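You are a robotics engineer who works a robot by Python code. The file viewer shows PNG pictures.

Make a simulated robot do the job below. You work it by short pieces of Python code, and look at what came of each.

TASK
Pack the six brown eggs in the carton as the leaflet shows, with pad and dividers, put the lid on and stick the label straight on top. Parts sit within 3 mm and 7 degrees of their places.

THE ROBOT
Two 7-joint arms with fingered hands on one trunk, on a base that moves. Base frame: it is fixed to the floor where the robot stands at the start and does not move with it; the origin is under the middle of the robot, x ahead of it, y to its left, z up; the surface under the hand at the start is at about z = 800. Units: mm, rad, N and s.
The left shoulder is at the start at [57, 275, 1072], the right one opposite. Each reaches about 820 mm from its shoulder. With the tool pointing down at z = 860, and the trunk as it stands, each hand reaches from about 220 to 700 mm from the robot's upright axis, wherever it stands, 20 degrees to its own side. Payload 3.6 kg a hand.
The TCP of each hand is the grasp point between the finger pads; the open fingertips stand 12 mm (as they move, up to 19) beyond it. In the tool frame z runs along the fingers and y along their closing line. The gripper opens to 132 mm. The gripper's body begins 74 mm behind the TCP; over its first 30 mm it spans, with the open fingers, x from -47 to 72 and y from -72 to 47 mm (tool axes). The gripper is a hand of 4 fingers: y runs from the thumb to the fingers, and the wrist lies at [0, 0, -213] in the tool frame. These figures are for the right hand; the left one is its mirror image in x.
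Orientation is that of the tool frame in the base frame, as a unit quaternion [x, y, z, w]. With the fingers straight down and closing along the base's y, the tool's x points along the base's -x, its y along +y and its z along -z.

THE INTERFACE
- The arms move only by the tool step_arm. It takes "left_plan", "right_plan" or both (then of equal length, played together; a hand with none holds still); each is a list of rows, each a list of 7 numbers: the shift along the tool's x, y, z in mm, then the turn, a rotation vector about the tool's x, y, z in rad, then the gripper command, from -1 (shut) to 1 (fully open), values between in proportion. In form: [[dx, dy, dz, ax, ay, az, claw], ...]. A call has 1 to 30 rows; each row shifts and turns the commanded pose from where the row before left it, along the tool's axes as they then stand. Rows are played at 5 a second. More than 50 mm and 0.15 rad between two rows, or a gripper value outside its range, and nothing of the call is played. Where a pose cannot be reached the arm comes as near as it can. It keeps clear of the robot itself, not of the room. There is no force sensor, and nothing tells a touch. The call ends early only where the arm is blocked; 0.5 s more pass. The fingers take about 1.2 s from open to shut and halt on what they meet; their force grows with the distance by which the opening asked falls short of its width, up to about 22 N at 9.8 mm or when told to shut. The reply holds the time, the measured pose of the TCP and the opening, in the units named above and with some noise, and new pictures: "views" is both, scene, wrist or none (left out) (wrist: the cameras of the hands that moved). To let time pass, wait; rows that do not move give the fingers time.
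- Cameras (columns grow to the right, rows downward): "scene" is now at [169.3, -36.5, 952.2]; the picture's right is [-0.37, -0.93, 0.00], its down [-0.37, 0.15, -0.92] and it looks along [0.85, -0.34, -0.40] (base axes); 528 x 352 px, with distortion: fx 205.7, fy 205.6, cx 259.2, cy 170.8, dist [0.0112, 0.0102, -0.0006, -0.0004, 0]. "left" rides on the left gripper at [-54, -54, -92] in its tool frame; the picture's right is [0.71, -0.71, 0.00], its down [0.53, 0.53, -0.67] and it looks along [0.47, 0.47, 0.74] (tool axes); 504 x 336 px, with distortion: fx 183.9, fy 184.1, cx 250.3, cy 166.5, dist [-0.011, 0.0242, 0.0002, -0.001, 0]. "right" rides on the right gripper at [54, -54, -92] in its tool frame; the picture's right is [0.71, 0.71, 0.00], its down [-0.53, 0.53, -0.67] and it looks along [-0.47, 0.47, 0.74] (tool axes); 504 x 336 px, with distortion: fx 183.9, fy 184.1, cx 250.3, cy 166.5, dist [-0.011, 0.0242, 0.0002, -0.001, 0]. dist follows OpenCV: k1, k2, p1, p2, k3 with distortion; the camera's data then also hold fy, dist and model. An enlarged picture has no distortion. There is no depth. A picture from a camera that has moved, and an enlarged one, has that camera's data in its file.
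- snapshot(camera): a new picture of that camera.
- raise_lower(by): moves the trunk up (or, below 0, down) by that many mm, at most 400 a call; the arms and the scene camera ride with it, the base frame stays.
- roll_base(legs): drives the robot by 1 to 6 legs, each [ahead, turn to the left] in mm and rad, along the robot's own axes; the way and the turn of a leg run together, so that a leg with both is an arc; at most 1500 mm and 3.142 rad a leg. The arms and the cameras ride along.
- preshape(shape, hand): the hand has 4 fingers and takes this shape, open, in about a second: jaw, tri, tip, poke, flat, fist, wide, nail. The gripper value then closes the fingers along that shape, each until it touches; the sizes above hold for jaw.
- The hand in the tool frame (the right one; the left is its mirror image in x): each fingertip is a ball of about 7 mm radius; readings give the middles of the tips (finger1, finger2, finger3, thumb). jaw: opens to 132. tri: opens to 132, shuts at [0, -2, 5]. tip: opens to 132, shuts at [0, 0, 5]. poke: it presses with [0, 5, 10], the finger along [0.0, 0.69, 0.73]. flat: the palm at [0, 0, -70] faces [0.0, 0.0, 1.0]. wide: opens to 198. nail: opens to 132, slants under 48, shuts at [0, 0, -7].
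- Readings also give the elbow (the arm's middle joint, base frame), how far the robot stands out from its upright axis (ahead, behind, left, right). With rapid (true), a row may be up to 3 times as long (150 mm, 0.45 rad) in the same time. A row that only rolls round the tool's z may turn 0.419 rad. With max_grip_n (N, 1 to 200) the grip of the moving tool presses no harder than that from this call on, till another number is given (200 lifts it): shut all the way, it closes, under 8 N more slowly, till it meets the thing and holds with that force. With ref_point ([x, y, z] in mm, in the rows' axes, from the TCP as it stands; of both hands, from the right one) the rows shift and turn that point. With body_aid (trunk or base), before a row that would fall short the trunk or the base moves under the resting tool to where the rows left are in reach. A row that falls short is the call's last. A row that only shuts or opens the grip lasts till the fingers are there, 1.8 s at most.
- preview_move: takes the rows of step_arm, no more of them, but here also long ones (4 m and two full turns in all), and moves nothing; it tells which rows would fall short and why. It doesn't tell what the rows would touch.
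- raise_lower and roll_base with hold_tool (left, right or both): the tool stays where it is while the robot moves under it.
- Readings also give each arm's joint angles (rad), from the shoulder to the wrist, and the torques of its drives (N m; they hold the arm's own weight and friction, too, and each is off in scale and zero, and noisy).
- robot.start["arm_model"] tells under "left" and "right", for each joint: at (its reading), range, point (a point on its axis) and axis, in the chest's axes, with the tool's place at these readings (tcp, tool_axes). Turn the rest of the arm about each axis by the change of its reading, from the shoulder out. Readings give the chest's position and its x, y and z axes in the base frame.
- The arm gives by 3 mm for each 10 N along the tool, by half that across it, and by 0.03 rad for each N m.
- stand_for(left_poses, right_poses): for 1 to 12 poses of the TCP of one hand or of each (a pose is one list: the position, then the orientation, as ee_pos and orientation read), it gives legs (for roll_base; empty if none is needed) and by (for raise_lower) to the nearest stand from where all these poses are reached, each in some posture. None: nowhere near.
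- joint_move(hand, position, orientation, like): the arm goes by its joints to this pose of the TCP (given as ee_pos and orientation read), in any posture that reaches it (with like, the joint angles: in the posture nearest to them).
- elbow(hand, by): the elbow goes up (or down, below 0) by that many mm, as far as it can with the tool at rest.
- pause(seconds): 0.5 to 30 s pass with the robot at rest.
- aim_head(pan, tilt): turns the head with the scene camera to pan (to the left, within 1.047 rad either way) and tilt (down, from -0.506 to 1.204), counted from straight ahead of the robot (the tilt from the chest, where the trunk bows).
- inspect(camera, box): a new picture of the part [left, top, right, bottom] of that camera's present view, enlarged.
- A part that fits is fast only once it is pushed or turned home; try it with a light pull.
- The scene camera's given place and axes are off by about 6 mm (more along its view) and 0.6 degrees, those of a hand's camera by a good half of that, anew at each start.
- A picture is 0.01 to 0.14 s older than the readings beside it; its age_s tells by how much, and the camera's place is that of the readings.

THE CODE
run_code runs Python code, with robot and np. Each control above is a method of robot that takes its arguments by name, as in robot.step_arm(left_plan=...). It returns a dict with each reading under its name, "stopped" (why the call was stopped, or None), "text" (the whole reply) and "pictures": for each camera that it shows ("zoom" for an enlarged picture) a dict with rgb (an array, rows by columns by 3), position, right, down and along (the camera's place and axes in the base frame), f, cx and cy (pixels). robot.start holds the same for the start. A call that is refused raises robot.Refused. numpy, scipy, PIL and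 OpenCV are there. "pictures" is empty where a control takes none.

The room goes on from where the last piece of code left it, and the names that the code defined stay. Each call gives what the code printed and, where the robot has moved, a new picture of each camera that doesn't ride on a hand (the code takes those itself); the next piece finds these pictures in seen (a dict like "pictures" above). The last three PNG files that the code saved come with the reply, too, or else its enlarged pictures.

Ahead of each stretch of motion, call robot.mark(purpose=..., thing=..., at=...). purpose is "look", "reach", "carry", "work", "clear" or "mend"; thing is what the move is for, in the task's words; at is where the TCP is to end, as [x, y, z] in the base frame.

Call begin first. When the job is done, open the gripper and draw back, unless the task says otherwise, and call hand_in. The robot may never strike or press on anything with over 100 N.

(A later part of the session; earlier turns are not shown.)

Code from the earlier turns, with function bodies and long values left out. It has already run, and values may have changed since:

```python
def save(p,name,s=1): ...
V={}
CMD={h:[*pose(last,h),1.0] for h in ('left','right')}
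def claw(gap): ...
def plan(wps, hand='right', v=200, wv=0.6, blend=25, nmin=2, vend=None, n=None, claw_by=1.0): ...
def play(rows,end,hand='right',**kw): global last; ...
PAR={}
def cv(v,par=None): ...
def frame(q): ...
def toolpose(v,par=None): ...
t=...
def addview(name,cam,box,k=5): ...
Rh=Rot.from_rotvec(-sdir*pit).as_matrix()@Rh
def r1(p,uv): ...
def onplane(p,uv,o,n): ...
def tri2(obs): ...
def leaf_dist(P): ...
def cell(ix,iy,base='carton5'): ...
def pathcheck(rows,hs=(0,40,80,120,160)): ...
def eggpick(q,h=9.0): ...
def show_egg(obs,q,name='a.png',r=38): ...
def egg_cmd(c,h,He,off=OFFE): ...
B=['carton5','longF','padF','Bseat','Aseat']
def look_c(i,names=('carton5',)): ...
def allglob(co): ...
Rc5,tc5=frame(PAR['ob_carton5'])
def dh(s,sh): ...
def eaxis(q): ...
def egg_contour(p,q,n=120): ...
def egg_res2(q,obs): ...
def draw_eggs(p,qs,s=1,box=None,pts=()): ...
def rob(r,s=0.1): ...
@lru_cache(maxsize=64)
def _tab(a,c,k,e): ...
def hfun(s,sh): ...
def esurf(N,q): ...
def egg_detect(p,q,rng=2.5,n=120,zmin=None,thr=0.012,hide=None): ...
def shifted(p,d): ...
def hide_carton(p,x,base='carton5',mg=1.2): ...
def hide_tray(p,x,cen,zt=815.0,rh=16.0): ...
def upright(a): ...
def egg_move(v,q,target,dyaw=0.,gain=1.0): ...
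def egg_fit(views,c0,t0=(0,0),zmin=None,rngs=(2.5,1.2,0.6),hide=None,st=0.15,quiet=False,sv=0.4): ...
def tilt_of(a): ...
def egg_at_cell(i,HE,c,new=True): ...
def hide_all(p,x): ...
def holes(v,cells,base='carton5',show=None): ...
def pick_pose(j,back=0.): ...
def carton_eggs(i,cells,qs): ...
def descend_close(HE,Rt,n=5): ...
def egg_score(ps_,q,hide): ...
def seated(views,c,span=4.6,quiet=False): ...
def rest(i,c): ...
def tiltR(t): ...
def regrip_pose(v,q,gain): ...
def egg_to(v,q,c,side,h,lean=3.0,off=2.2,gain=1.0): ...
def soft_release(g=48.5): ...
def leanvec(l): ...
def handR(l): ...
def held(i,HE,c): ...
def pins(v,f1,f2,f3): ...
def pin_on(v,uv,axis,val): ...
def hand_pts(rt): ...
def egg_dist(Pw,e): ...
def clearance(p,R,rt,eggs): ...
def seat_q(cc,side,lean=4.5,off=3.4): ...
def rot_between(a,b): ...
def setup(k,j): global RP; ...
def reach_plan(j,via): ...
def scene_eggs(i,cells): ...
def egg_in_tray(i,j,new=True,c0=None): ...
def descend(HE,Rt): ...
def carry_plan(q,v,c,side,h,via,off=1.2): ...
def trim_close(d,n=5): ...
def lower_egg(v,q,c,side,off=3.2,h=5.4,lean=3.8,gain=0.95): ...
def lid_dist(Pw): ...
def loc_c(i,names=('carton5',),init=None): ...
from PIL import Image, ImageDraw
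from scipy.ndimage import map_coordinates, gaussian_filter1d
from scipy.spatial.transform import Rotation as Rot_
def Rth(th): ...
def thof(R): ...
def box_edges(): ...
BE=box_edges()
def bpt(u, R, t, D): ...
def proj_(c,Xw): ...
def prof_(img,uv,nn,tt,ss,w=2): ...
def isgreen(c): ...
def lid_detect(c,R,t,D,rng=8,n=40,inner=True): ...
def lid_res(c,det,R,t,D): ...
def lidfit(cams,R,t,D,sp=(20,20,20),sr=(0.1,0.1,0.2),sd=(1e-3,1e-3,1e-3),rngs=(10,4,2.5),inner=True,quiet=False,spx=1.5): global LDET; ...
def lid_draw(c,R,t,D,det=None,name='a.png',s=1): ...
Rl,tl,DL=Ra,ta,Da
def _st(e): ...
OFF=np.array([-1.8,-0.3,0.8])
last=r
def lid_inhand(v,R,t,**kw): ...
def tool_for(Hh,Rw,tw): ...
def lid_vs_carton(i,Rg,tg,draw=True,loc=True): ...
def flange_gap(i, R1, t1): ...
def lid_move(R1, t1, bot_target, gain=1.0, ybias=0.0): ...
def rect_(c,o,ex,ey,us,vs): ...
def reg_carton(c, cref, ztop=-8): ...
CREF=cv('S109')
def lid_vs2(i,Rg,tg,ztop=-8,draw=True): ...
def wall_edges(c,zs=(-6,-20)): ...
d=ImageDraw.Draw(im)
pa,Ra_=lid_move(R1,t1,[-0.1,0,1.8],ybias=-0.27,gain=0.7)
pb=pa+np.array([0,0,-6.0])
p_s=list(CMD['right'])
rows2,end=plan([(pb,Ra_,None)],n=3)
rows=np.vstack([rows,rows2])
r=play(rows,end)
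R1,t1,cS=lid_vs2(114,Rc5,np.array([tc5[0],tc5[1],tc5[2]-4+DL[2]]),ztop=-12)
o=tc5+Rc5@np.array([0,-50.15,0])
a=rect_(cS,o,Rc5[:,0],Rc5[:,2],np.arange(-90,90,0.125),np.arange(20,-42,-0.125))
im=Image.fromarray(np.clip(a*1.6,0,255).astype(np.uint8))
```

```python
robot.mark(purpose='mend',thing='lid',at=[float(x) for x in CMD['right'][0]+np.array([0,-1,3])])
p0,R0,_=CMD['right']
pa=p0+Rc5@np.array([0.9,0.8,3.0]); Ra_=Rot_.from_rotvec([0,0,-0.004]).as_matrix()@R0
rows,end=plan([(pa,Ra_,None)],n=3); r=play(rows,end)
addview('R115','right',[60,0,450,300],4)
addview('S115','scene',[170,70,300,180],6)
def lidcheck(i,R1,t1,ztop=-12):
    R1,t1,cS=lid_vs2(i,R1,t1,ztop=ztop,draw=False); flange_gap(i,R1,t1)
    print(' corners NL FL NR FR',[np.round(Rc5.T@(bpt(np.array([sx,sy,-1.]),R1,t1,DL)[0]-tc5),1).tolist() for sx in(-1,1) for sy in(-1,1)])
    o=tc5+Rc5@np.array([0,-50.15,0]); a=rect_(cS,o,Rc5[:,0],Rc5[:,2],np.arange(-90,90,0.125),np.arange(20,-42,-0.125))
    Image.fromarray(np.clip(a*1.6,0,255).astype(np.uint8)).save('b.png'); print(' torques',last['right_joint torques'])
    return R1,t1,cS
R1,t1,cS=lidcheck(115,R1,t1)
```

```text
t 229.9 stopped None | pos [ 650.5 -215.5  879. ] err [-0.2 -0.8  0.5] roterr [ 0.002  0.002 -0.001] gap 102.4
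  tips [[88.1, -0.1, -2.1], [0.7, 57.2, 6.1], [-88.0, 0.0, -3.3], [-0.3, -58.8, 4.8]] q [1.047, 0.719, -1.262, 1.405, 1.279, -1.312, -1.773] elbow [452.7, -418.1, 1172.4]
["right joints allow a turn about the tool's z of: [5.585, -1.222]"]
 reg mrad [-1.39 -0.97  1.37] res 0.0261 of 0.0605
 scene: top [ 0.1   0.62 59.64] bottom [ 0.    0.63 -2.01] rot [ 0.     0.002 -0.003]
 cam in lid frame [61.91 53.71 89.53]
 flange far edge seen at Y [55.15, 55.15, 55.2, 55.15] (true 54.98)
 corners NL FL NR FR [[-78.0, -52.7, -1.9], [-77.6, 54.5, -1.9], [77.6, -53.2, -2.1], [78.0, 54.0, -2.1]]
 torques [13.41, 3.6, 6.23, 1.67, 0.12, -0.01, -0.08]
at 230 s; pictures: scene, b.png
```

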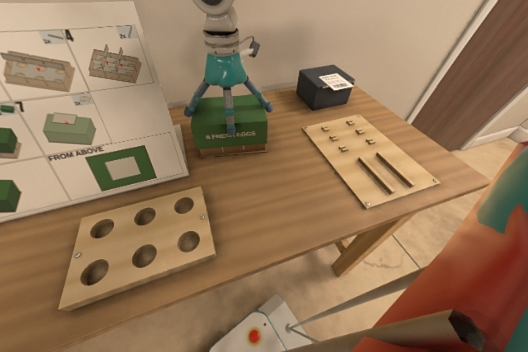

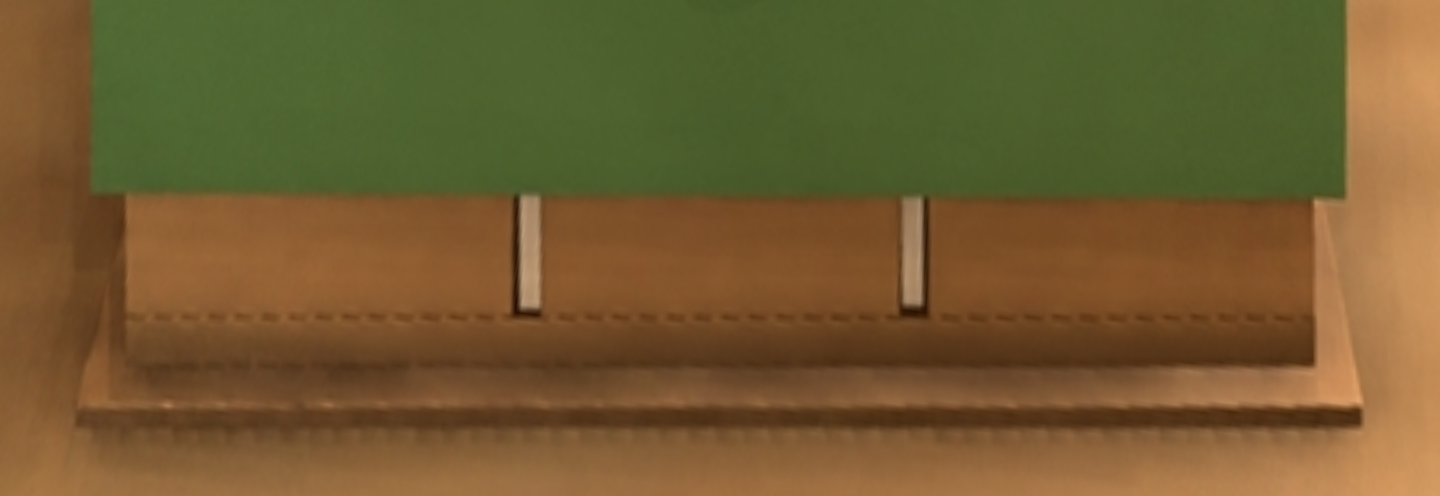

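```python
p0,R0,_=CMD['right']; pa=p0+np.array([0,0,-29.0])
robot.mark(purpose='work',thing='lid',at=[float(x) for x in pa])
rows,end=plan([(pa,None,None)],v=30); print(np.round(rows[:,2],2)); r=play(rows,end)
addview('R116','right',[60,0,450,300],4)
addview('S116','scene',[170,70,300,180],6); save(V['S116'][0],'a.png',1.5)
R1,t1,cS=lidcheck(116,Rc5,np.array([tc5[0],tc5[1],tc5[2]-26+DL[2]]),ztop=-30.5)
```

```text
Traceback (most recent call last):
  File "code193", line 3, in <module>
    rows,end=plan([(pa,None,None)],v=30); print(np.round(rows[:,2],2)); r=play(rows,end)
                                                         ~~~~^^^^^
TypeError: list indices must be integers or slices, not tuple
at 230 s; pictures: none, as the robot has not moved
```

```python
print(np.round(np.array(rows)[:,2],2)); r=play(rows,end)
addview('R116','right',[60,0,450,300],4)
addview('S116','scene',[170,70,300,180],6); save(V['S116'][0],'a.png',2)
R1,t1,cS=lidcheck(116,Rc5,np.array([tc5[0],tc5[1],tc5[2]-26+DL[2]]),ztop=-29)
```

```text
[2.11 4.4  4.51 4.51 4.51 4.47 3.18 1.3 ]
t 231.7 stopped None | pos [ 650.2 -216.3  853.5] err [-0.5 -1.6  4. ] roterr [ 0.002 -0.     0.001] gap 102.3
  tips [[88.1, -0.1, -2.1], [0.7, 57.2, 6.1], [-88.0, 0.0, -3.3], [-0.3, -58.8, 4.8]] q [1.016, 0.682, -1.274, 1.344, 1.255, -1.271, -1.798] elbow [452.4, -411.2, 1158.6]
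["right joints allow a turn about the tool's z of: [5.585, -1.222]"]
 reg mrad [-2.32 -2.47  3.59] res 0.0523 of 0.0906
 scene: top [-0.82  0.99 35.16] bottom [ -1.08   0.88 -26.49] rot [-0.002  0.004 -0.003]
 cam in lid frame [61.99 53.7  88.84]
 flange far edge seen at Y [56.05, 56.05, 56.1, 56.15] (true 54.98)
 corners NL FL NR FR [[-79.0, -52.5, -26.1], [-78.7, 54.7, -26.3], [76.6, -53.0, -26.7], [76.9, 54.3, -26.9]]
 torques [10.03, 3.22, 3.6, 1.88, -0.08, 0.3, -0.01]
at 232 s; pictures: scene, a.png, b.png
```

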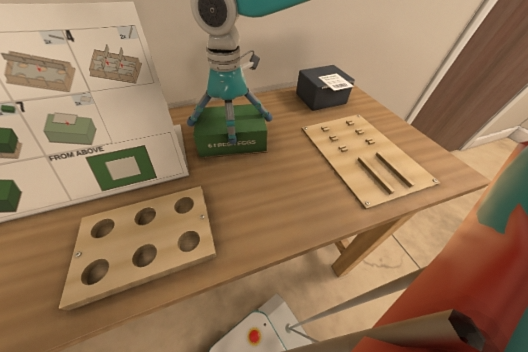

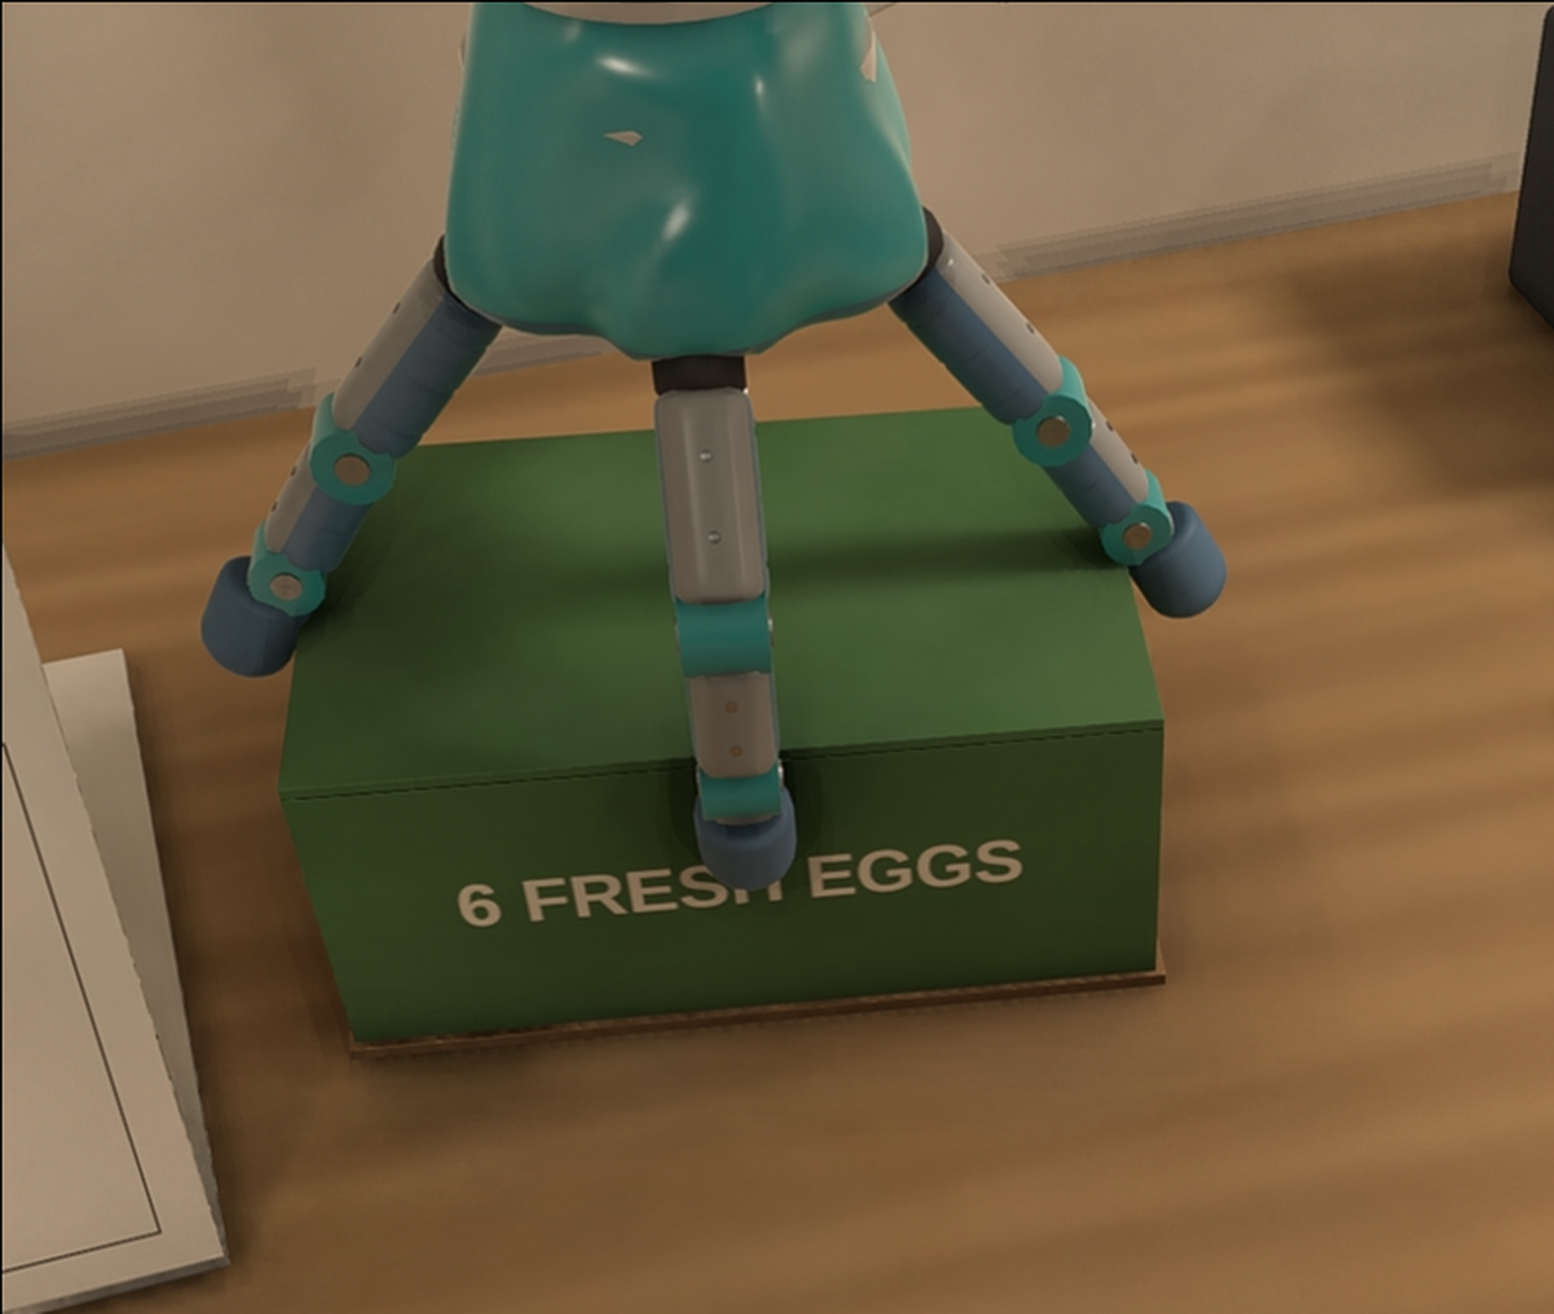

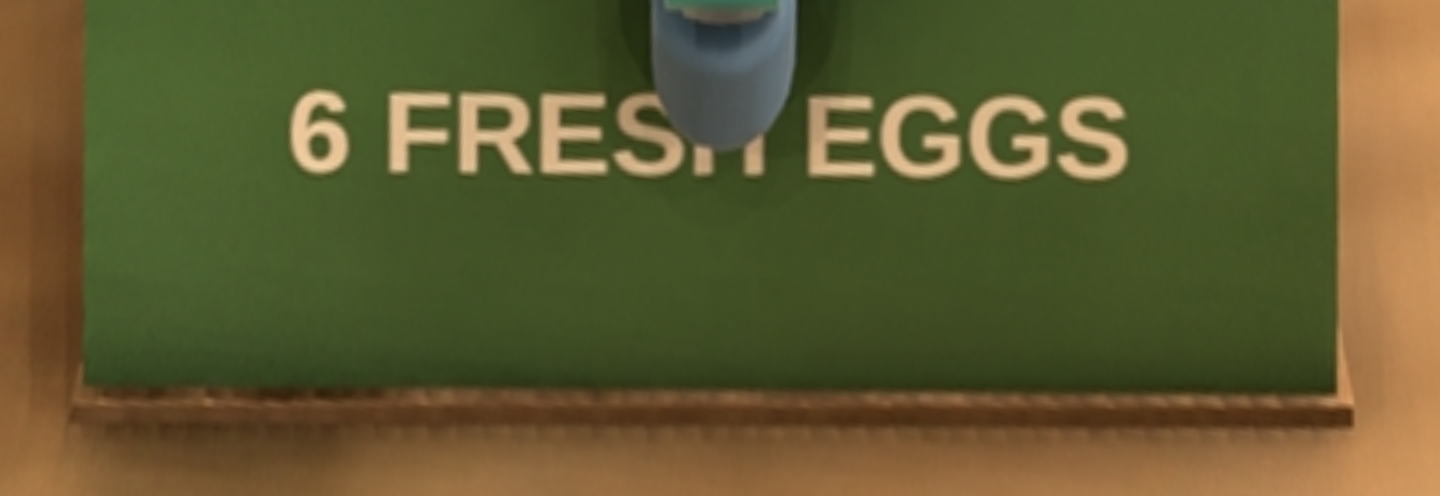

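```python
for k in ['pt_scrFL','pt_scrNL','pt_scrNR','pt_scrFR','pt_scrE']: print(k,PAR[k])
addview('S117','scene',[285,52,370,115],6); c=cv('S117'); save(V['S117'][0],'a.png',2.5)
Rb,tb=frame(PAR['ob_label0']); print(Rb,tb)
a=rect_(c,tb,-Rb[:,1],Rb[:,0],np.arange(-80,80,0.2),np.arange(90,-70,-0.2))
im=Image.fromarray(np.clip(a*1.3,0,255).astype(np.uint8)); d=ImageDraw.Draw(im)
for x in range(-80,81,10): d.line([((x+80)*5,0),((x+80)*5,8)],fill=(255,255,0)); d.text(((x+80)*5+2,8),str(x),fill=(255,255,0))
for y in range(-70,91,10): d.line([(0,(90-y)*5),(8,(90-y)*5)],fill=(255,255,0)); d.text((10,(90-y)*5-5),str(y),fill=(255,255,0))
d.rectangle([(80-30.1)*5,(90-40.3)*5,(80+30.1)*5,(90+40.3)*5],outline=(255,0,0)); im.save('b.png')
```

```text
pt_scrFL [ 574.567 -392.12   805.013]
pt_scrNL [ 339.846 -327.93   804.858]
pt_scrNR [ 296.397 -485.65   805.341]
pt_scrFR [ 531.15  -549.808  805.888]
pt_scrE [482.154 -59.962 820.081]
[[ 0.963  0.269  0.   ]
 [-0.269  0.963  0.   ]
 [ 0.     0.     1.   ]] [ 619.189 -527.537  873.206]
at 232 s; pictures: a.png, b.png
```

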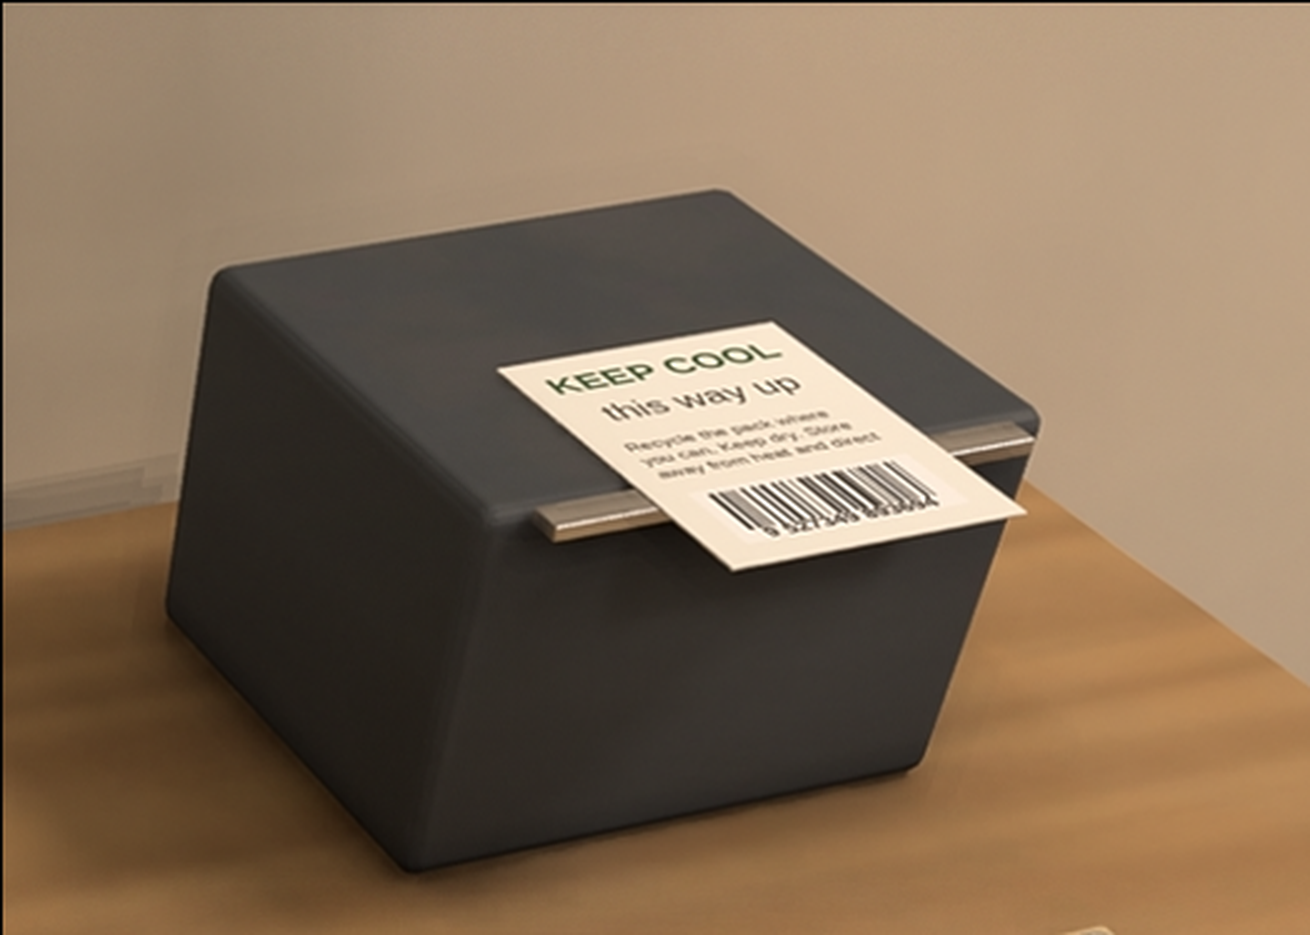

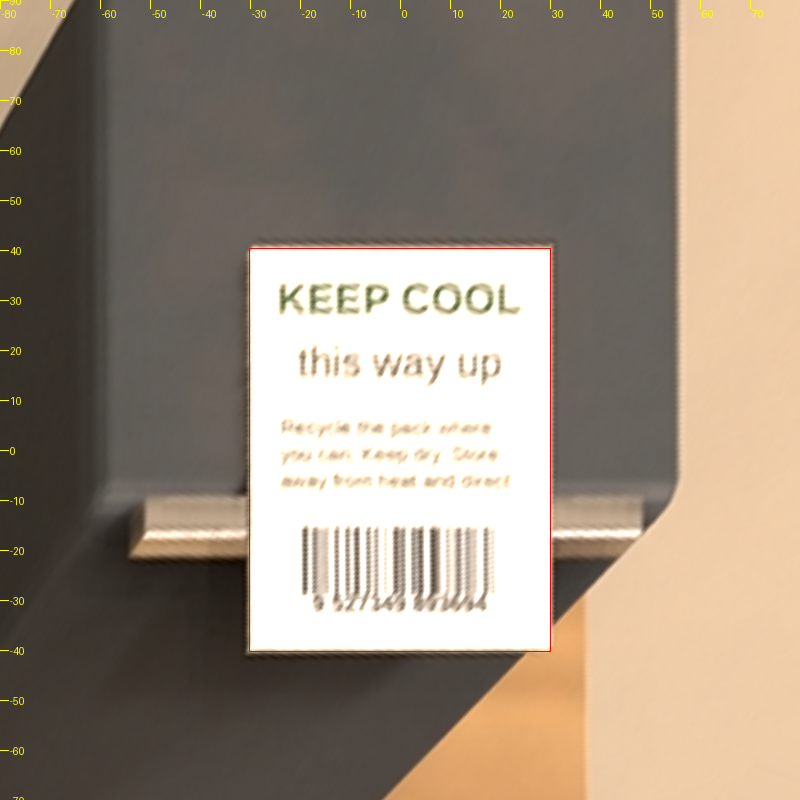

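```python
am=robot.start['arm_model']['right']; 
print([(round(j['at'],2),np.round(j['range'],2).tolist()) for j in (am['joints'] if isinstance(am,dict) and 'joints' in am else am)] if True else 0)
def Rh(az,pitch):
    z=np.array([np.cos(az)*np.cos(pitch),np.sin(az)*np.cos(pitch),-np.sin(pitch)]); x=np.array([np.sin(az),-np.cos(az),0.]); return np.c_[x,np.cross(z,x),z]
azL=float(np.arctan2(Rb[1,0],Rb[0,0])); azC=thof(Rc5)+np.pi/2
def longrows(seq,c=0.0):
    p,R,_=CMD['right']; out=[]
    for q,S in seq:
        out.append([float(x) for x in np.r_[R.T@(q-p),Rot_.from_matrix(R.T@S).as_rotvec(),c]]); p,R=q,S
    return out
edge=tb-Rb[:,0]*40.3
p0,R0,_=CMD['right']
seq=[(p0+[0,0,50],R0),(edge-Rb[:,0]*45+[0,0,8],Rh(azL,0.15)),(edge,Rh(azL,0.15)),(edge-Rb[:,0]*20+[0,0,50],Rh(azL,0.1)),(tc5+Rc5@np.array([60,0,100]),Rh(azC,0.15)),(tc5+Rc5@np.array([25,0,70]),Rh(azC,0.5))]
for k in range(2,len(seq)+1):
    t=robot.preview_move(right_plan=longrows(seq[:k])); print(k,t['text'][:420].replace('\n',' | '))
print(t.keys())
```

```text
Traceback (most recent call last):
  File "code196", line 2, in <module>
    print([(round(j['at'],2),np.round(j['range'],2).tolist()) for j in (am['joints'] if isinstance(am,dict) and 'joints' in am else am)] if True else 0)
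                  ~^^^^^^
TypeError: string indices must be integers, not 'str'
at 232 s; pictures: none, as the robot has not moved
```

```python
print(str(am)[:1500])
def Rh(az,pitch):
    z=np.array([np.cos(az)*np.cos(pitch),np.sin(az)*np.cos(pitch),-np.sin(pitch)]); x=np.array([np.sin(az),-np.cos(az),0.]); return np.c_[x,np.cross(z,x),z]
azL=float(np.arctan2(Rb[1,0],Rb[0,0])); azC=thof(Rc5)+np.pi/2
def longrows(seq,c=0.0):
    p,R,_=CMD['right']; out=[]
    for q,S in seq:
        out.append([float(x) for x in np.r_[R.T@(q-p),Rot_.from_matrix(R.T@S).as_rotvec(),c]]); p,R=q,S
    return out
edge=tb-Rb[:,0]*40.3
p0,R0,_=CMD['right']
seq=[(p0+[0,0,50],R0),(edge-Rb[:,0]*45+[0,0,8],Rh(azL,0.15)),(edge,Rh(azL,0.15)),(edge-Rb[:,0]*20+[0,0,50],Rh(azL,0.1)),(tc5+Rc5@np.array([60,0,100]),Rh(azC,0.15)),(tc5+Rc5@np.array([25,0,70]),Rh(azC,0.5))]
for k in range(2,len(seq)+1):
    t=robot.preview_move(right_plan=longrows(seq[:k])); print(k,t['text'][:420].replace('\n',' | '))
print(t.keys())
```

```text
{'at': [1.45718, 1.42663, -0.78191, 1.71548, 1.85127, -2.01114, -0.84893], 'range': [[-1.15192, 2.96706], [-0.40143, 2.56563], [-2.56563, 2.56563], [0.03491, 2.51327], [-2.86234, 2.86234], [-2.00713, 2.00713], [-3.00197, 3.00197]], 'point': [[18.9, -214.5, 1.4], [38.8, -277.3, 18.5], [78.8, -359.4, 39.2], [192.7, -537.0, 102.4], [267.3, -505.2, 155.0], [393.3, -388.2, 248.7], [397.6, -388.2, 193.9]], 'axis': [[-0.0003, -0.9553, 0.2956], [-0.1125, -0.2937, -0.9493], [0.4267, -0.877, 0.2207], [-0.5574, -0.0628, 0.8279], [0.6432, 0.5978, 0.4784], [0.6587, -0.7506, 0.0522], [0.0788, -0.0001, -0.9969]], 'slides': [False, False, False, False, False, False, False], 'tcp': [410.1, -388.2, 36.5], 'tool_axes': [[-0.9969, 0.0, -0.0788], [0.0, 1.0, -0.0001], [0.0788, -0.0001, -0.9969]]}
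2 every row is in reach | right fingertips at the last pose, as now bent (base frame): [[511.0, -590.0, 883.0], [533.0, -506.0, 825.0], [557.0, -421.0, 883.0], [549.0, -510.0, 939.0]]
3 every row is in reach | right fingertips at the last pose, as now bent (base frame): [[554.0, -602.0, 875.0], [577.0, -518.0, 817.0], [600.0, -433.0, 875.0], [593.0, -522.0, 931.0]]
4 every row is in reach | right fingertips at the last pose, as now bent (base frame): [[535.0, -597.0, 925.0], [560.0, -513.0, 867.0], [581.0, -428.0, 925.0], [571.0, -516.0, 982.0]]
5 every row is in reach | right fingertips at the last pose, as now bent (base frame): [[697.0, -311.0, 927.0], [619.0, -271.0, 870.0], [541.0, -231.0, 928.0], [627.0, -257.0, 984.0]]
6 every row is in reach | right fingertips at the last pose, as now bent (base frame): [[713.0, -280.0, 898.0], [626.0, -258.0, 844.0], [557.0, -200.0, 899.0], [652.0, -209.0, 946.0]]
dict_keys(['stopped', 'text', 'every row is in reach', 'right fingertips at the last pose, as now bent (base frame)', 'pictures'])
at 232 s; pictures: scene
```

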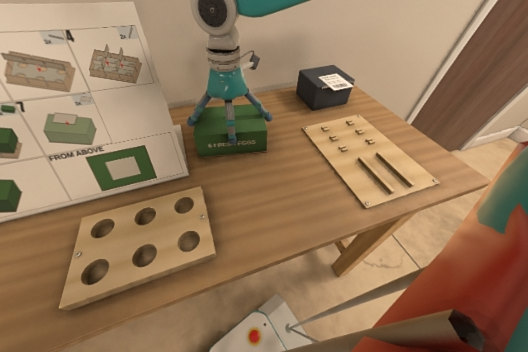

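```python
def fk_(q,st=None):
    st=st or last; Rr=np.eye(3); tt=np.zeros(3); pts=[]; axs=[]
    for i in range(7):
        a=np.array(am['axis'][i]); a=a/np.linalg.norm(a); pt_=np.array(am['point'][i])
        pts.append(Rr@pt_+tt); axs.append(Rr@a)
        M=Rot_.from_rotvec(a*(q[i]-am['at'][i])).as_matrix(); tt=tt+Rr@(pt_-M@pt_); Rr=Rr@M
    C=np.array(st['chest axes']).T; cp=np.array(st['chest position'])
    return C@(Rr@np.array(am['tcp'])+tt)+cp, C@Rr@np.array(am['tool_axes']).T, np.array(pts)@C.T+cp, np.array(axs)@C.T
def simq(seq,q=None,show=True,n=25):
    q=np.array(q if q is not None else last['right_joint angles']); p,R,_,_=fk_(q)
    for pq,S in seq:
        rv=Rot_.from_matrix(S@R.T).as_rotvec(); mn=9
        for s in np.linspace(0,1,n+1)[1:]:
            pt_=p+(pq-p)*s; Rt_=Rot_.from_rotvec(rv*s).as_matrix()@R
            for it in range(4):
                a,b,pts,axs=fk_(q); e=np.r_[(pt_-a)/300,Rot_.from_matrix(Rt_@b.T).as_rotvec()]
                J=np.r_[np.cross(axs,a-pts).T/300,axs.T]; q=q+J.T@np.linalg.solve(J@J.T+1e-5*np.eye(6),e)
            mn=min(mn,abs(q[5]))
        p,R=pq,S
        if show: print(np.round(q,2),'min|q6| %.2f'%mn,'elbow',np.round(pts[3]),'wrist',np.round(pts[5]))
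    return q
a,b,_,_=fk_(last['right_joint angles']); print(a,last['right_ee_pos'])
simq(seq)
```

```text
[ 647.861 -214.983  856.13 ] [650.2, -216.3, 853.5]
[ 1.07  0.73 -1.24  1.42  1.3  -1.35 -1.77] min|q6| 1.27 elbow [ 453. -418. 1181.] wrist [ 650. -217. 1112.]
[ 0.3   1.27 -1.45  1.78 -1.   -1.29 -0.63] min|q6| 1.17 elbow [ 240. -568. 1159.] wrist [ 334. -448.  913.]
[ 0.36  1.22 -1.43  1.64 -0.97 -1.19 -0.6 ] min|q6| 1.19 elbow [ 259. -560. 1150.] wrist [ 378. -460.  905.]
[ 0.34  1.34 -1.42  1.85 -0.97 -1.28 -0.66] min|q6| 1.19 elbow [ 245. -575. 1183.] wrist [ 357. -454.  944.]
[ 0.91  1.11 -1.81  1.41 -2.35 -0.89  0.37] min|q6| 0.81 elbow [ 370. -521. 1194.] wrist [ 525. -454.  958.]
[ 1.11  1.08 -1.93  1.53 -2.37 -0.47  0.47] min|q6| 0.47 elbow [ 403. -503. 1225.] wrist [ 552. -402.  998.]
at 232 s; pictures: none, as the robot has not moved
```

```python
p0,R0,_=CMD['right']
robot.mark(purpose='work',thing='lid',at=[float(x) for x in p0+[0,0,-4.5]])
rows,end=plan([(p0+np.array([0,0,-4.5]),None,None)],n=3); r=play(rows,end); print(r['right_joint torques'])
addview('S118','scene',[170,70,300,180],6)
R1,t1,cS=lid_vs2(118,Rc5,np.array([tc5[0],tc5[1],tc5[2]-26+DL[2]]),ztop=-29,draw=False)
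robot.mark(purpose='clear',thing='lid',at=[float(x) for x in p0+[0,0,55]])
rows,end=plan([(p0+np.array([0,0,0.5]),None,None)],n=2)
rows=[list(x) for x in rows]+[[0,0,0,0,0,0,1.0]]; end=[end[0],end[1],1.0]
r=play(rows,end)
addview('S119','scene',[170,70,300,180],6); save(V['S119'][0],'a.png',1.5)
```

```text
t 232.5 stopped None | pos [ 650.5 -215.6  853.4] err [-0.2 -0.9  8.4] roterr [ 0.003 -0.002  0.001] gap 101.8
  tips [[87.9, -0.3, -1.7], [0.0, 56.7, 5.3], [-89.5, -0.4, -3.3], [-0.3, -58.8, 4.8]] q [1.016, 0.679, -1.274, 1.339, 1.251, -1.269, -1.801] elbow [450.3, -409.4, 1158.4]
["right joints allow a turn about the tool's z of: [5.585, -1.222]"]
[7.37, 1.57, 2.08, 0.97, -0.18, 0.69, -0.09]
 reg mrad [-3.06 -1.39  2.97] res 0.0509 of 0.0906
 scene: top [-0.84  1.23 34.89] bottom [ -1.03   1.1  -26.77] rot [-0.002  0.003 -0.003]
t 234.7 stopped None | pos [ 649.3 -216.5  850.4] err [-1.4 -1.8  0.4] roterr [-0.001  0.003  0.001] gap 131.9
  tips [[95.9, 0.2, -9.9], [0.0, 73.5, 5.1], [-96.4, 0.8, -9.3], [0.6, -71.9, 5.7]] q [1.014, 0.677, -1.278, 1.335, 1.253, -1.272, -1.803] elbow [450.3, -409.4, 1158.4]
["right joints allow a turn about the tool's z of: [5.585, -1.222]"]
at 235 s; pictures: scene, a.png
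```

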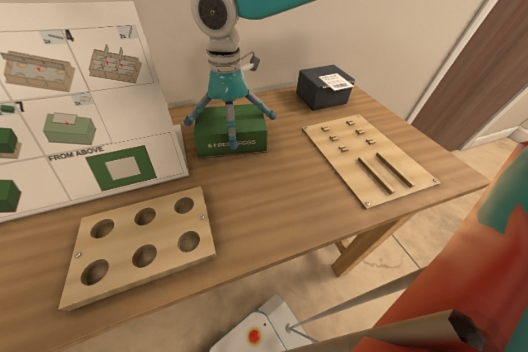

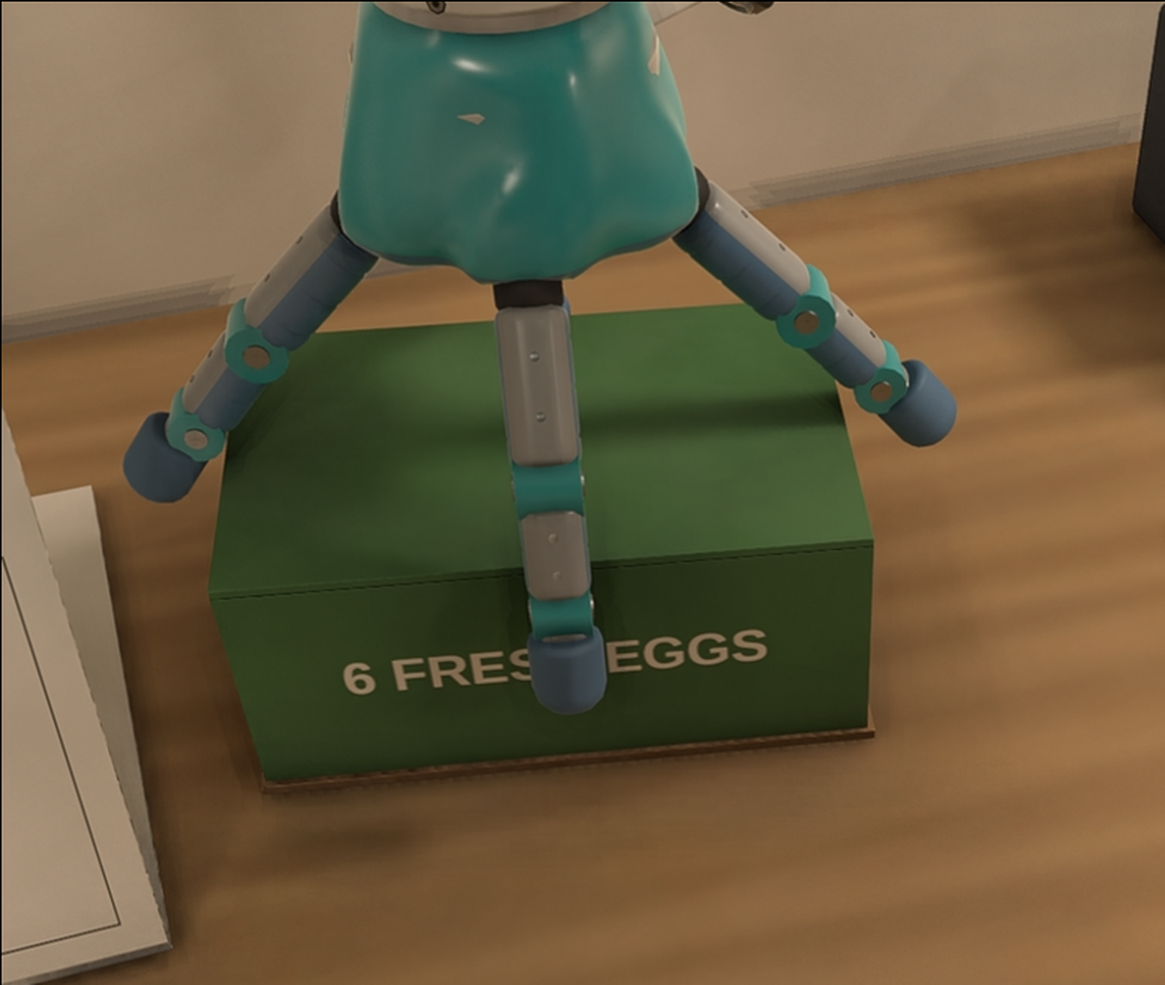

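```python
def tip_pts(gap):
    s=np.clip(gap/132,0,1); out=[]
    for sg in(-1,1):
        ch=np.array([[gap/2+7,7],[20+46*s,-5-5*s],[42+13*s,-29-8*s],[37,-80]])
        for a,b in zip(ch[:-1],ch[1:]):
            for u in np.linspace(0,1,4): q=a+(b-a)*u; out.append([0,sg*q[0],q[1],9])
        for u in np.linspace(0,1,8): out.append([sg*(98-61*u),0,-7-73*u,9])
    out+=[[0,0,-95,50],[0,0,-140,45],[0,0,-213,58],[59,-54,-105,25]]
    return np.array(out,float)
def boxd(Pw,R,c,h):
    d=np.abs((Pw-c)@R)-h; return np.linalg.norm(np.maximum(d,0),axis=1)+np.minimum(d.max(1),0)
def clear_(p,R,gap):
    T=tip_pts(gap); Pw=T[:,:3]@R.T+p
    return [float((boxd(Pw,Rc5,tc5+[0,0,4.5],np.array([77.8,53.6,31]))-T[:,3]).min()),
            float((boxd(Pw,Rb,tb+Rb[:,0]*45+[0,0,-38],np.array([61,60,38]))-T[:,3]).min()),
            float(min(leaf_dist(x)-t for x,t in zip(Pw,T[:,3]))), float((Pw[:,2]-T[:,3]).min()-813)]
def checkrows(rows):
    p,R,_=CMD['right']; p=p.copy(); R=R.copy()
    for x in rows:
        p=p+R@np.array(x[:3]); R=R@Rot_.from_rotvec(x[3:6]).as_matrix(); gp=(x[6]+1)*66
        print(np.round(p),'gap %.0f'%gp,'lid/disp/leaf/board',np.round(clear_(p,R,gp)))
p0,R0,_=CMD['right']; PH=0.12
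pre=edge-Rb[:,0]*35+np.array([0,0,4.0])-OFF
wps=[(p0+np.array([-2,-4,40.]),None,1.0),(p0+np.array([-22,-60,66.]),Rh(-0.42,1.35),0.45),(pre+np.array([22,85,25.]),Rh(azL-0.03,0.45),claw(28)),(pre,Rh(azL,PH),claw(28))]
rows,end=plan(wps,v=190,wv=0.68,blend=25); print(len(rows)); checkrows(rows)
print(robot.preview_move(right_plan=[list(map(float,x)) for x in rows])['text'][:100])
```

```text
17
[ 650. -216.  859.] gap 132 lid/disp/leaf/board [  4. 154.  54.  30.]
[ 649. -219.  878.] gap 132 lid/disp/leaf/board [ 11. 151.  49.  49.]
[ 642. -236.  898.] gap 121 lid/disp/leaf/board [ 17. 138.  51.  64.]
[ 633. -264.  910.] gap 102 lid/disp/leaf/board [ 22. 116.  69.  71.]
[ 624. -287.  915.] gap 90 lid/disp/leaf/board [22. 99. 90. 71.]
[ 616. -306.  913.] gap 81 lid/disp/leaf/board [ 25.  85. 109.  65.]
[ 609. -325.  911.] gap 72 lid/disp/leaf/board [ 39.  74. 129.  61.]
[ 601. -344.  909.] gap 64 lid/disp/leaf/board [ 45.  68. 149.  58.]
[ 594. -364.  907.] gap 55 lid/disp/leaf/board [ 43.  66. 169.  56.]
[ 586. -383.  905.] gap 46 lid/disp/leaf/board [ 40.  66. 189.  56.]
[ 578. -402.  903.] gap 37 lid/disp/leaf/board [ 44.  66. 209.  56.]
[ 571. -423.  900.] gap 28 lid/disp/leaf/board [ 55.  58. 232.  51.]
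[ 563. -450.  893.] gap 28 lid/disp/leaf/board [ 74.  50. 259.  39.]
[ 557. -473.  886.] gap 28 lid/disp/leaf/board [ 94.  47. 283.  29.]
[ 553. -490.  881.] gap 28 lid/disp/leaf/board [110.  46. 301.  21.]
[ 550. -502.  878.] gap 28 lid/disp/leaf/board [121.  45. 313.  16.]
[ 548. -507.  876.] gap 28 lid/disp/leaf/board [126.  44. 319.  14.]
every row is in reach
right fingertips at the last pose, as now bent (base frame): [[512.0, -599.0,
at 235 s; pictures: scene
```

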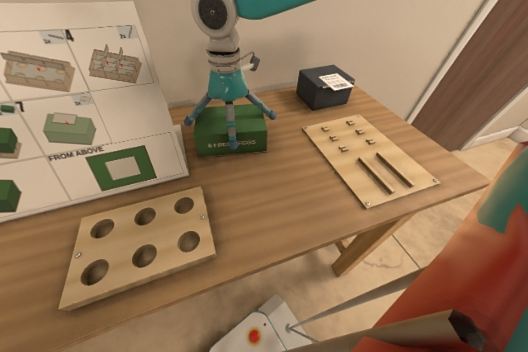

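```python
robot.mark(purpose='reach',thing='label',at=[float(x) for x in edge])
r=play(rows,end)
addview('R120','right',[110,0,400,260],5); save(V['R120'][0],'a.png')
addview('S120','scene',[285,52,410,140],6); save(V['S120'][0],'b.png',1.5)
addview('C120','scene',[170,70,300,180],6); save(V['C120'][0],'c.png',1)
```

```text
t 238.5 stopped None | pos [ 547.9 -509.1  877.5] err [-0.6 -2.1  1.1] roterr [0.001 0.002 0.002] gap 27.5
  tips [[95.0, 0.4, -8.2], [0.1, 21.1, 4.2], [-93.8, 0.4, -7.9], [0.4, -20.8, 5.9]] q [0.33, 1.25, -1.491, 1.731, -1.011, -1.307, -0.599] elbow [250.1, -566.5, 1154.1]
["right joints allow a turn about the tool's z of: [3.84, -2.793]"]
at 239 s; pictures: scene, a.png, b.png, c.png
```

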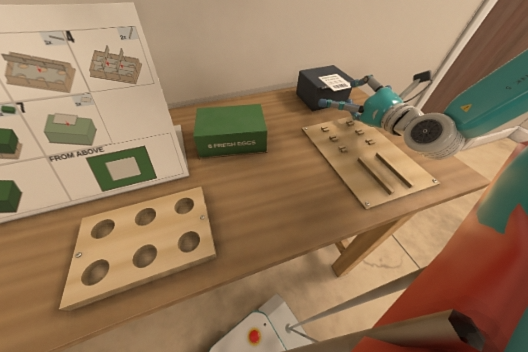

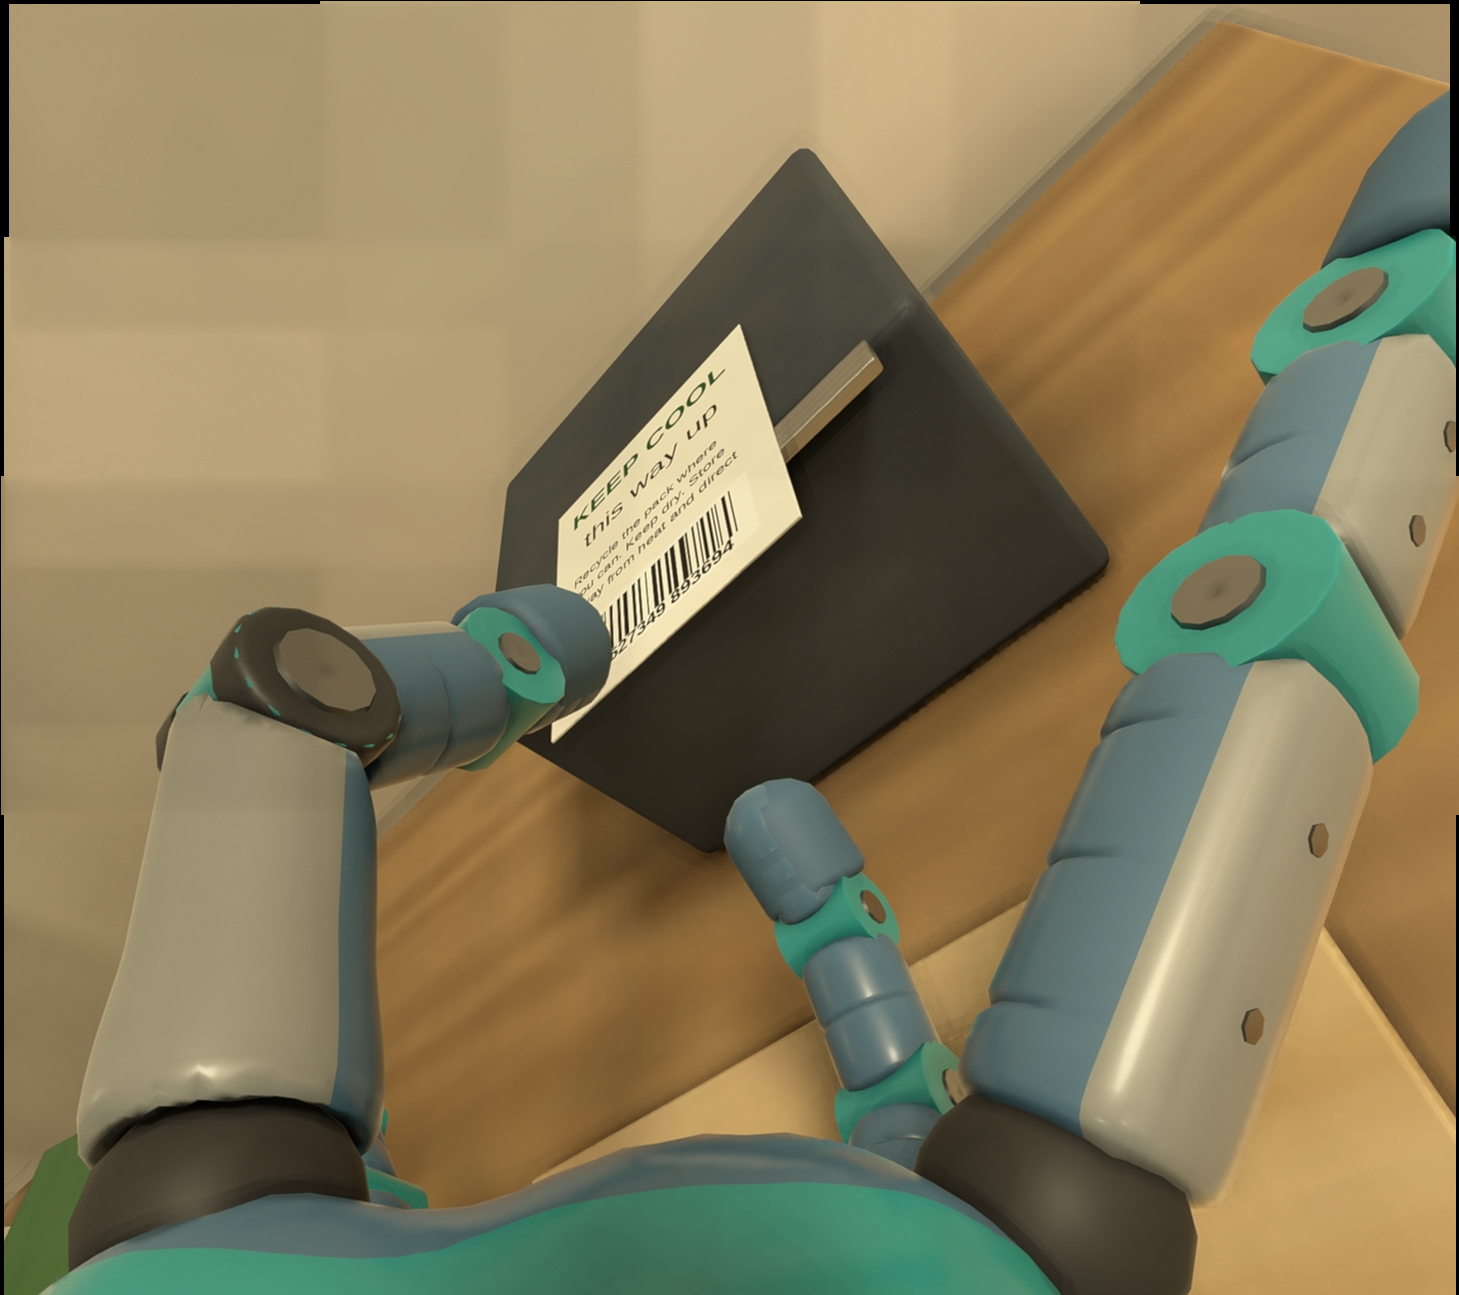

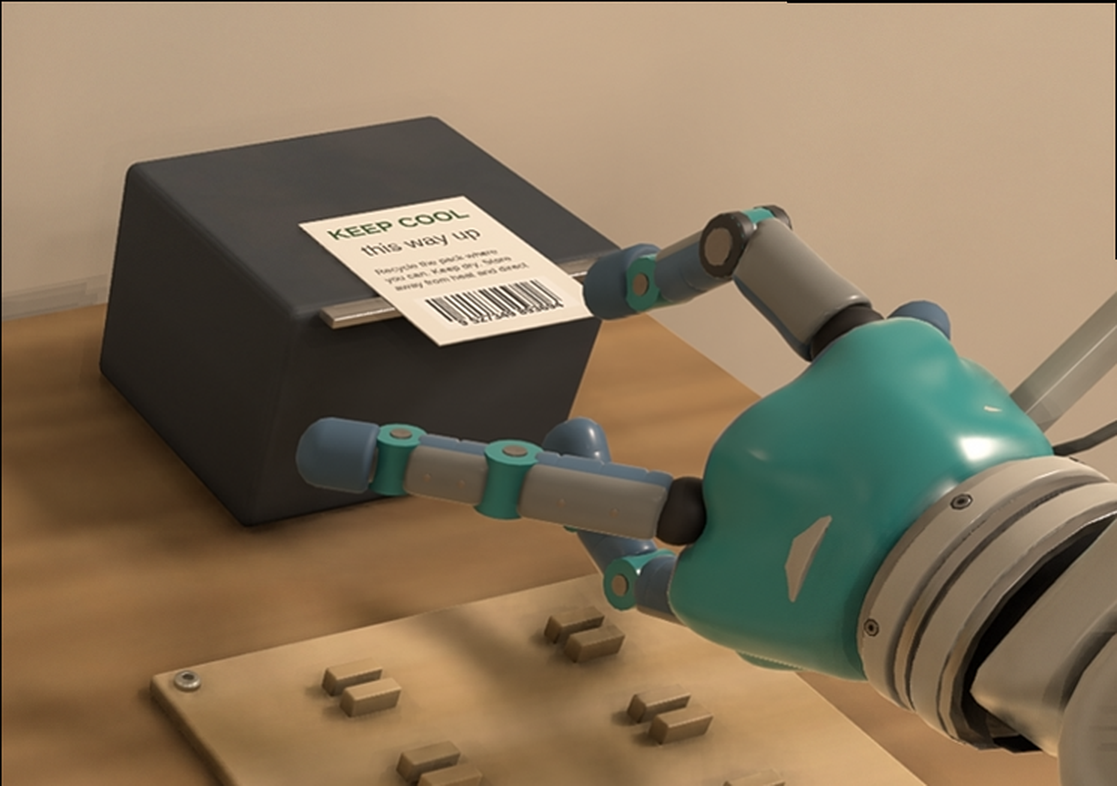

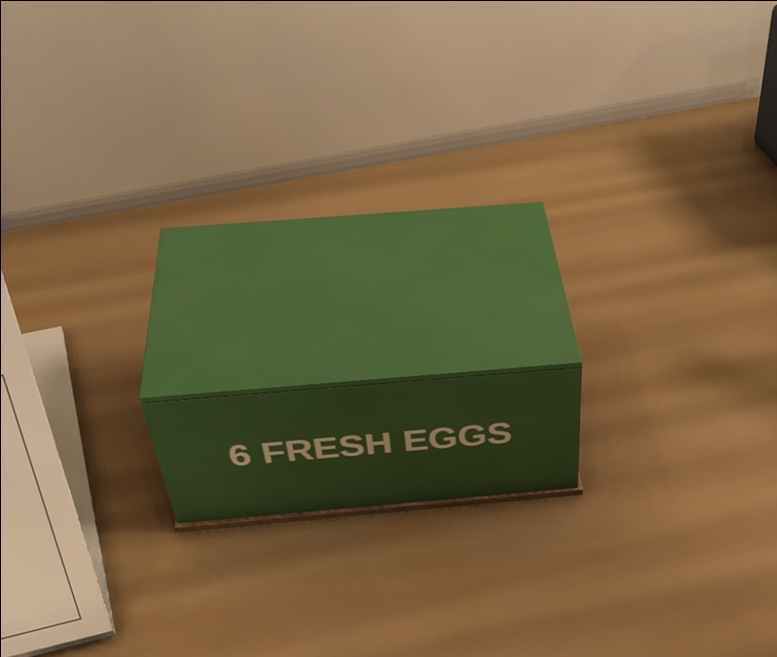

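```python
def lab_detect(c,R,t,D,rng=8,n=40,inner=False):
    img=c['rgb'].astype(float); H,W=img.shape[:2]; out=[]
    pc=R.T@(c['position']-t)+np.array([0,0,D[2]/2]); vis=lambda f: pc[f[0]]*f[1]>D[f[0]]/2
    ss=np.arange(-rng-4,rng+4.01,0.25)
    for ei,(a,b,f0,f1) in enumerate(BE):
        if int(vis(f0))+int(vis(f1))!=1 or a[2]!=b[2]: continue
        for s in np.linspace(0.04,0.96,n):
            u=a+(b-a)*s; uv,z=proj_(c,bpt(np.array([u,u+(b-a)*0.002]),R,t,D))
            if z[0]<20: continue
            tt=uv[1]-uv[0]; tt/=np.linalg.norm(tt); nn=np.array([-tt[1],tt[0]]); uv=uv[0]
            if not(rng+8<uv[0]<W-rng-8 and rng+8<uv[1]<H-rng-8): continue
            ui,_=proj_(c,bpt(u*np.array([.9,.9,1]),R,t,D))
            if (ui[0]-uv)@nn>0: nn=-nn
            pr=prof_(img,uv,nn,tt,ss); f=pr[:,0]*0.5+pr[:,2]*0.5
            g=-gaussian_filter1d(f,2.5,order=1)*4; g[np.abs(ss)>rng]=0
            ks=[k for k in range(1,len(ss)-1) if g[k]>=g[k-1] and g[k]>g[k+1] and g[k]>max(6,0.45*g.max())]
            if not ks: continue
            k=ks[-1]; ci=pr[max(k-12,0)]; co=pr[min(k+12,len(ss)-1)]
            if ci[0]<140 or ci[2]<0.6*ci[0] or ci[2]>ci[0] or co[2]>co[0]+8: continue
            den=g[k-1]-2*g[k]+g[k+1]; off=np.clip(0.5*(g[k-1]-g[k+1])/den,-1,1) if den<0 else 0
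            out.append((ei,uv+nn*(ss[k]+0.25*off),1.0))
    return out
def labfit(cams,R,t,D,**kw):
    global lid_detect
    keep=lid_detect; lid_detect=lab_detect
    try: return lidfit(cams,R,t,D,**kw)
    finally: lid_detect=keep
DB=np.array([80.3,60.1,0.6])
addview('R120z','right',[195,50,290,160],6); save(V['R120z'][0],'c.png',2)
cR=cv('R120z'); cS=cv('S120')
Rq,tq,_=labfit([cR],Rb,tb,DB,sp=(6,6,4),sr=(.003,.003,.03),rngs=(25,10,4,2.5)); lid_draw(cR,Rq,tq,DB,LDET[0],'a.png',1.5)
Rq2,tq2,Dq=labfit([cR,cS],Rq,tq,DB,sp=(6,6,4),sr=(.003,.003,.03),sd=(2,2,1e-3),rngs=(10,4,2.5)); lid_draw(cS,Rq2,tq2,Dq,LDET[1],'b.png',1.5)
print(toolpose('R120z')[0],CMD['right'][0])
```

```text
lid [ 622.36 -528.58  876.86] th 1.2964 up [0.    0.001] D [80.3 60.1  0.6] sd [0.41 0.11 0.17] n [137] med [0.09]
lid [ 626.29 -528.32  875.34] th 1.2966 up [-0.     0.001] D [82.02 61.37  0.6 ] sd [0.26 0.07 0.1 ] n [137, 84] med [0.11, 1.96]
[ 546.438 -508.351  879.39 ] [ 548.461 -506.994  876.406]
at 239 s; pictures: c.png, a.png, b.png
```

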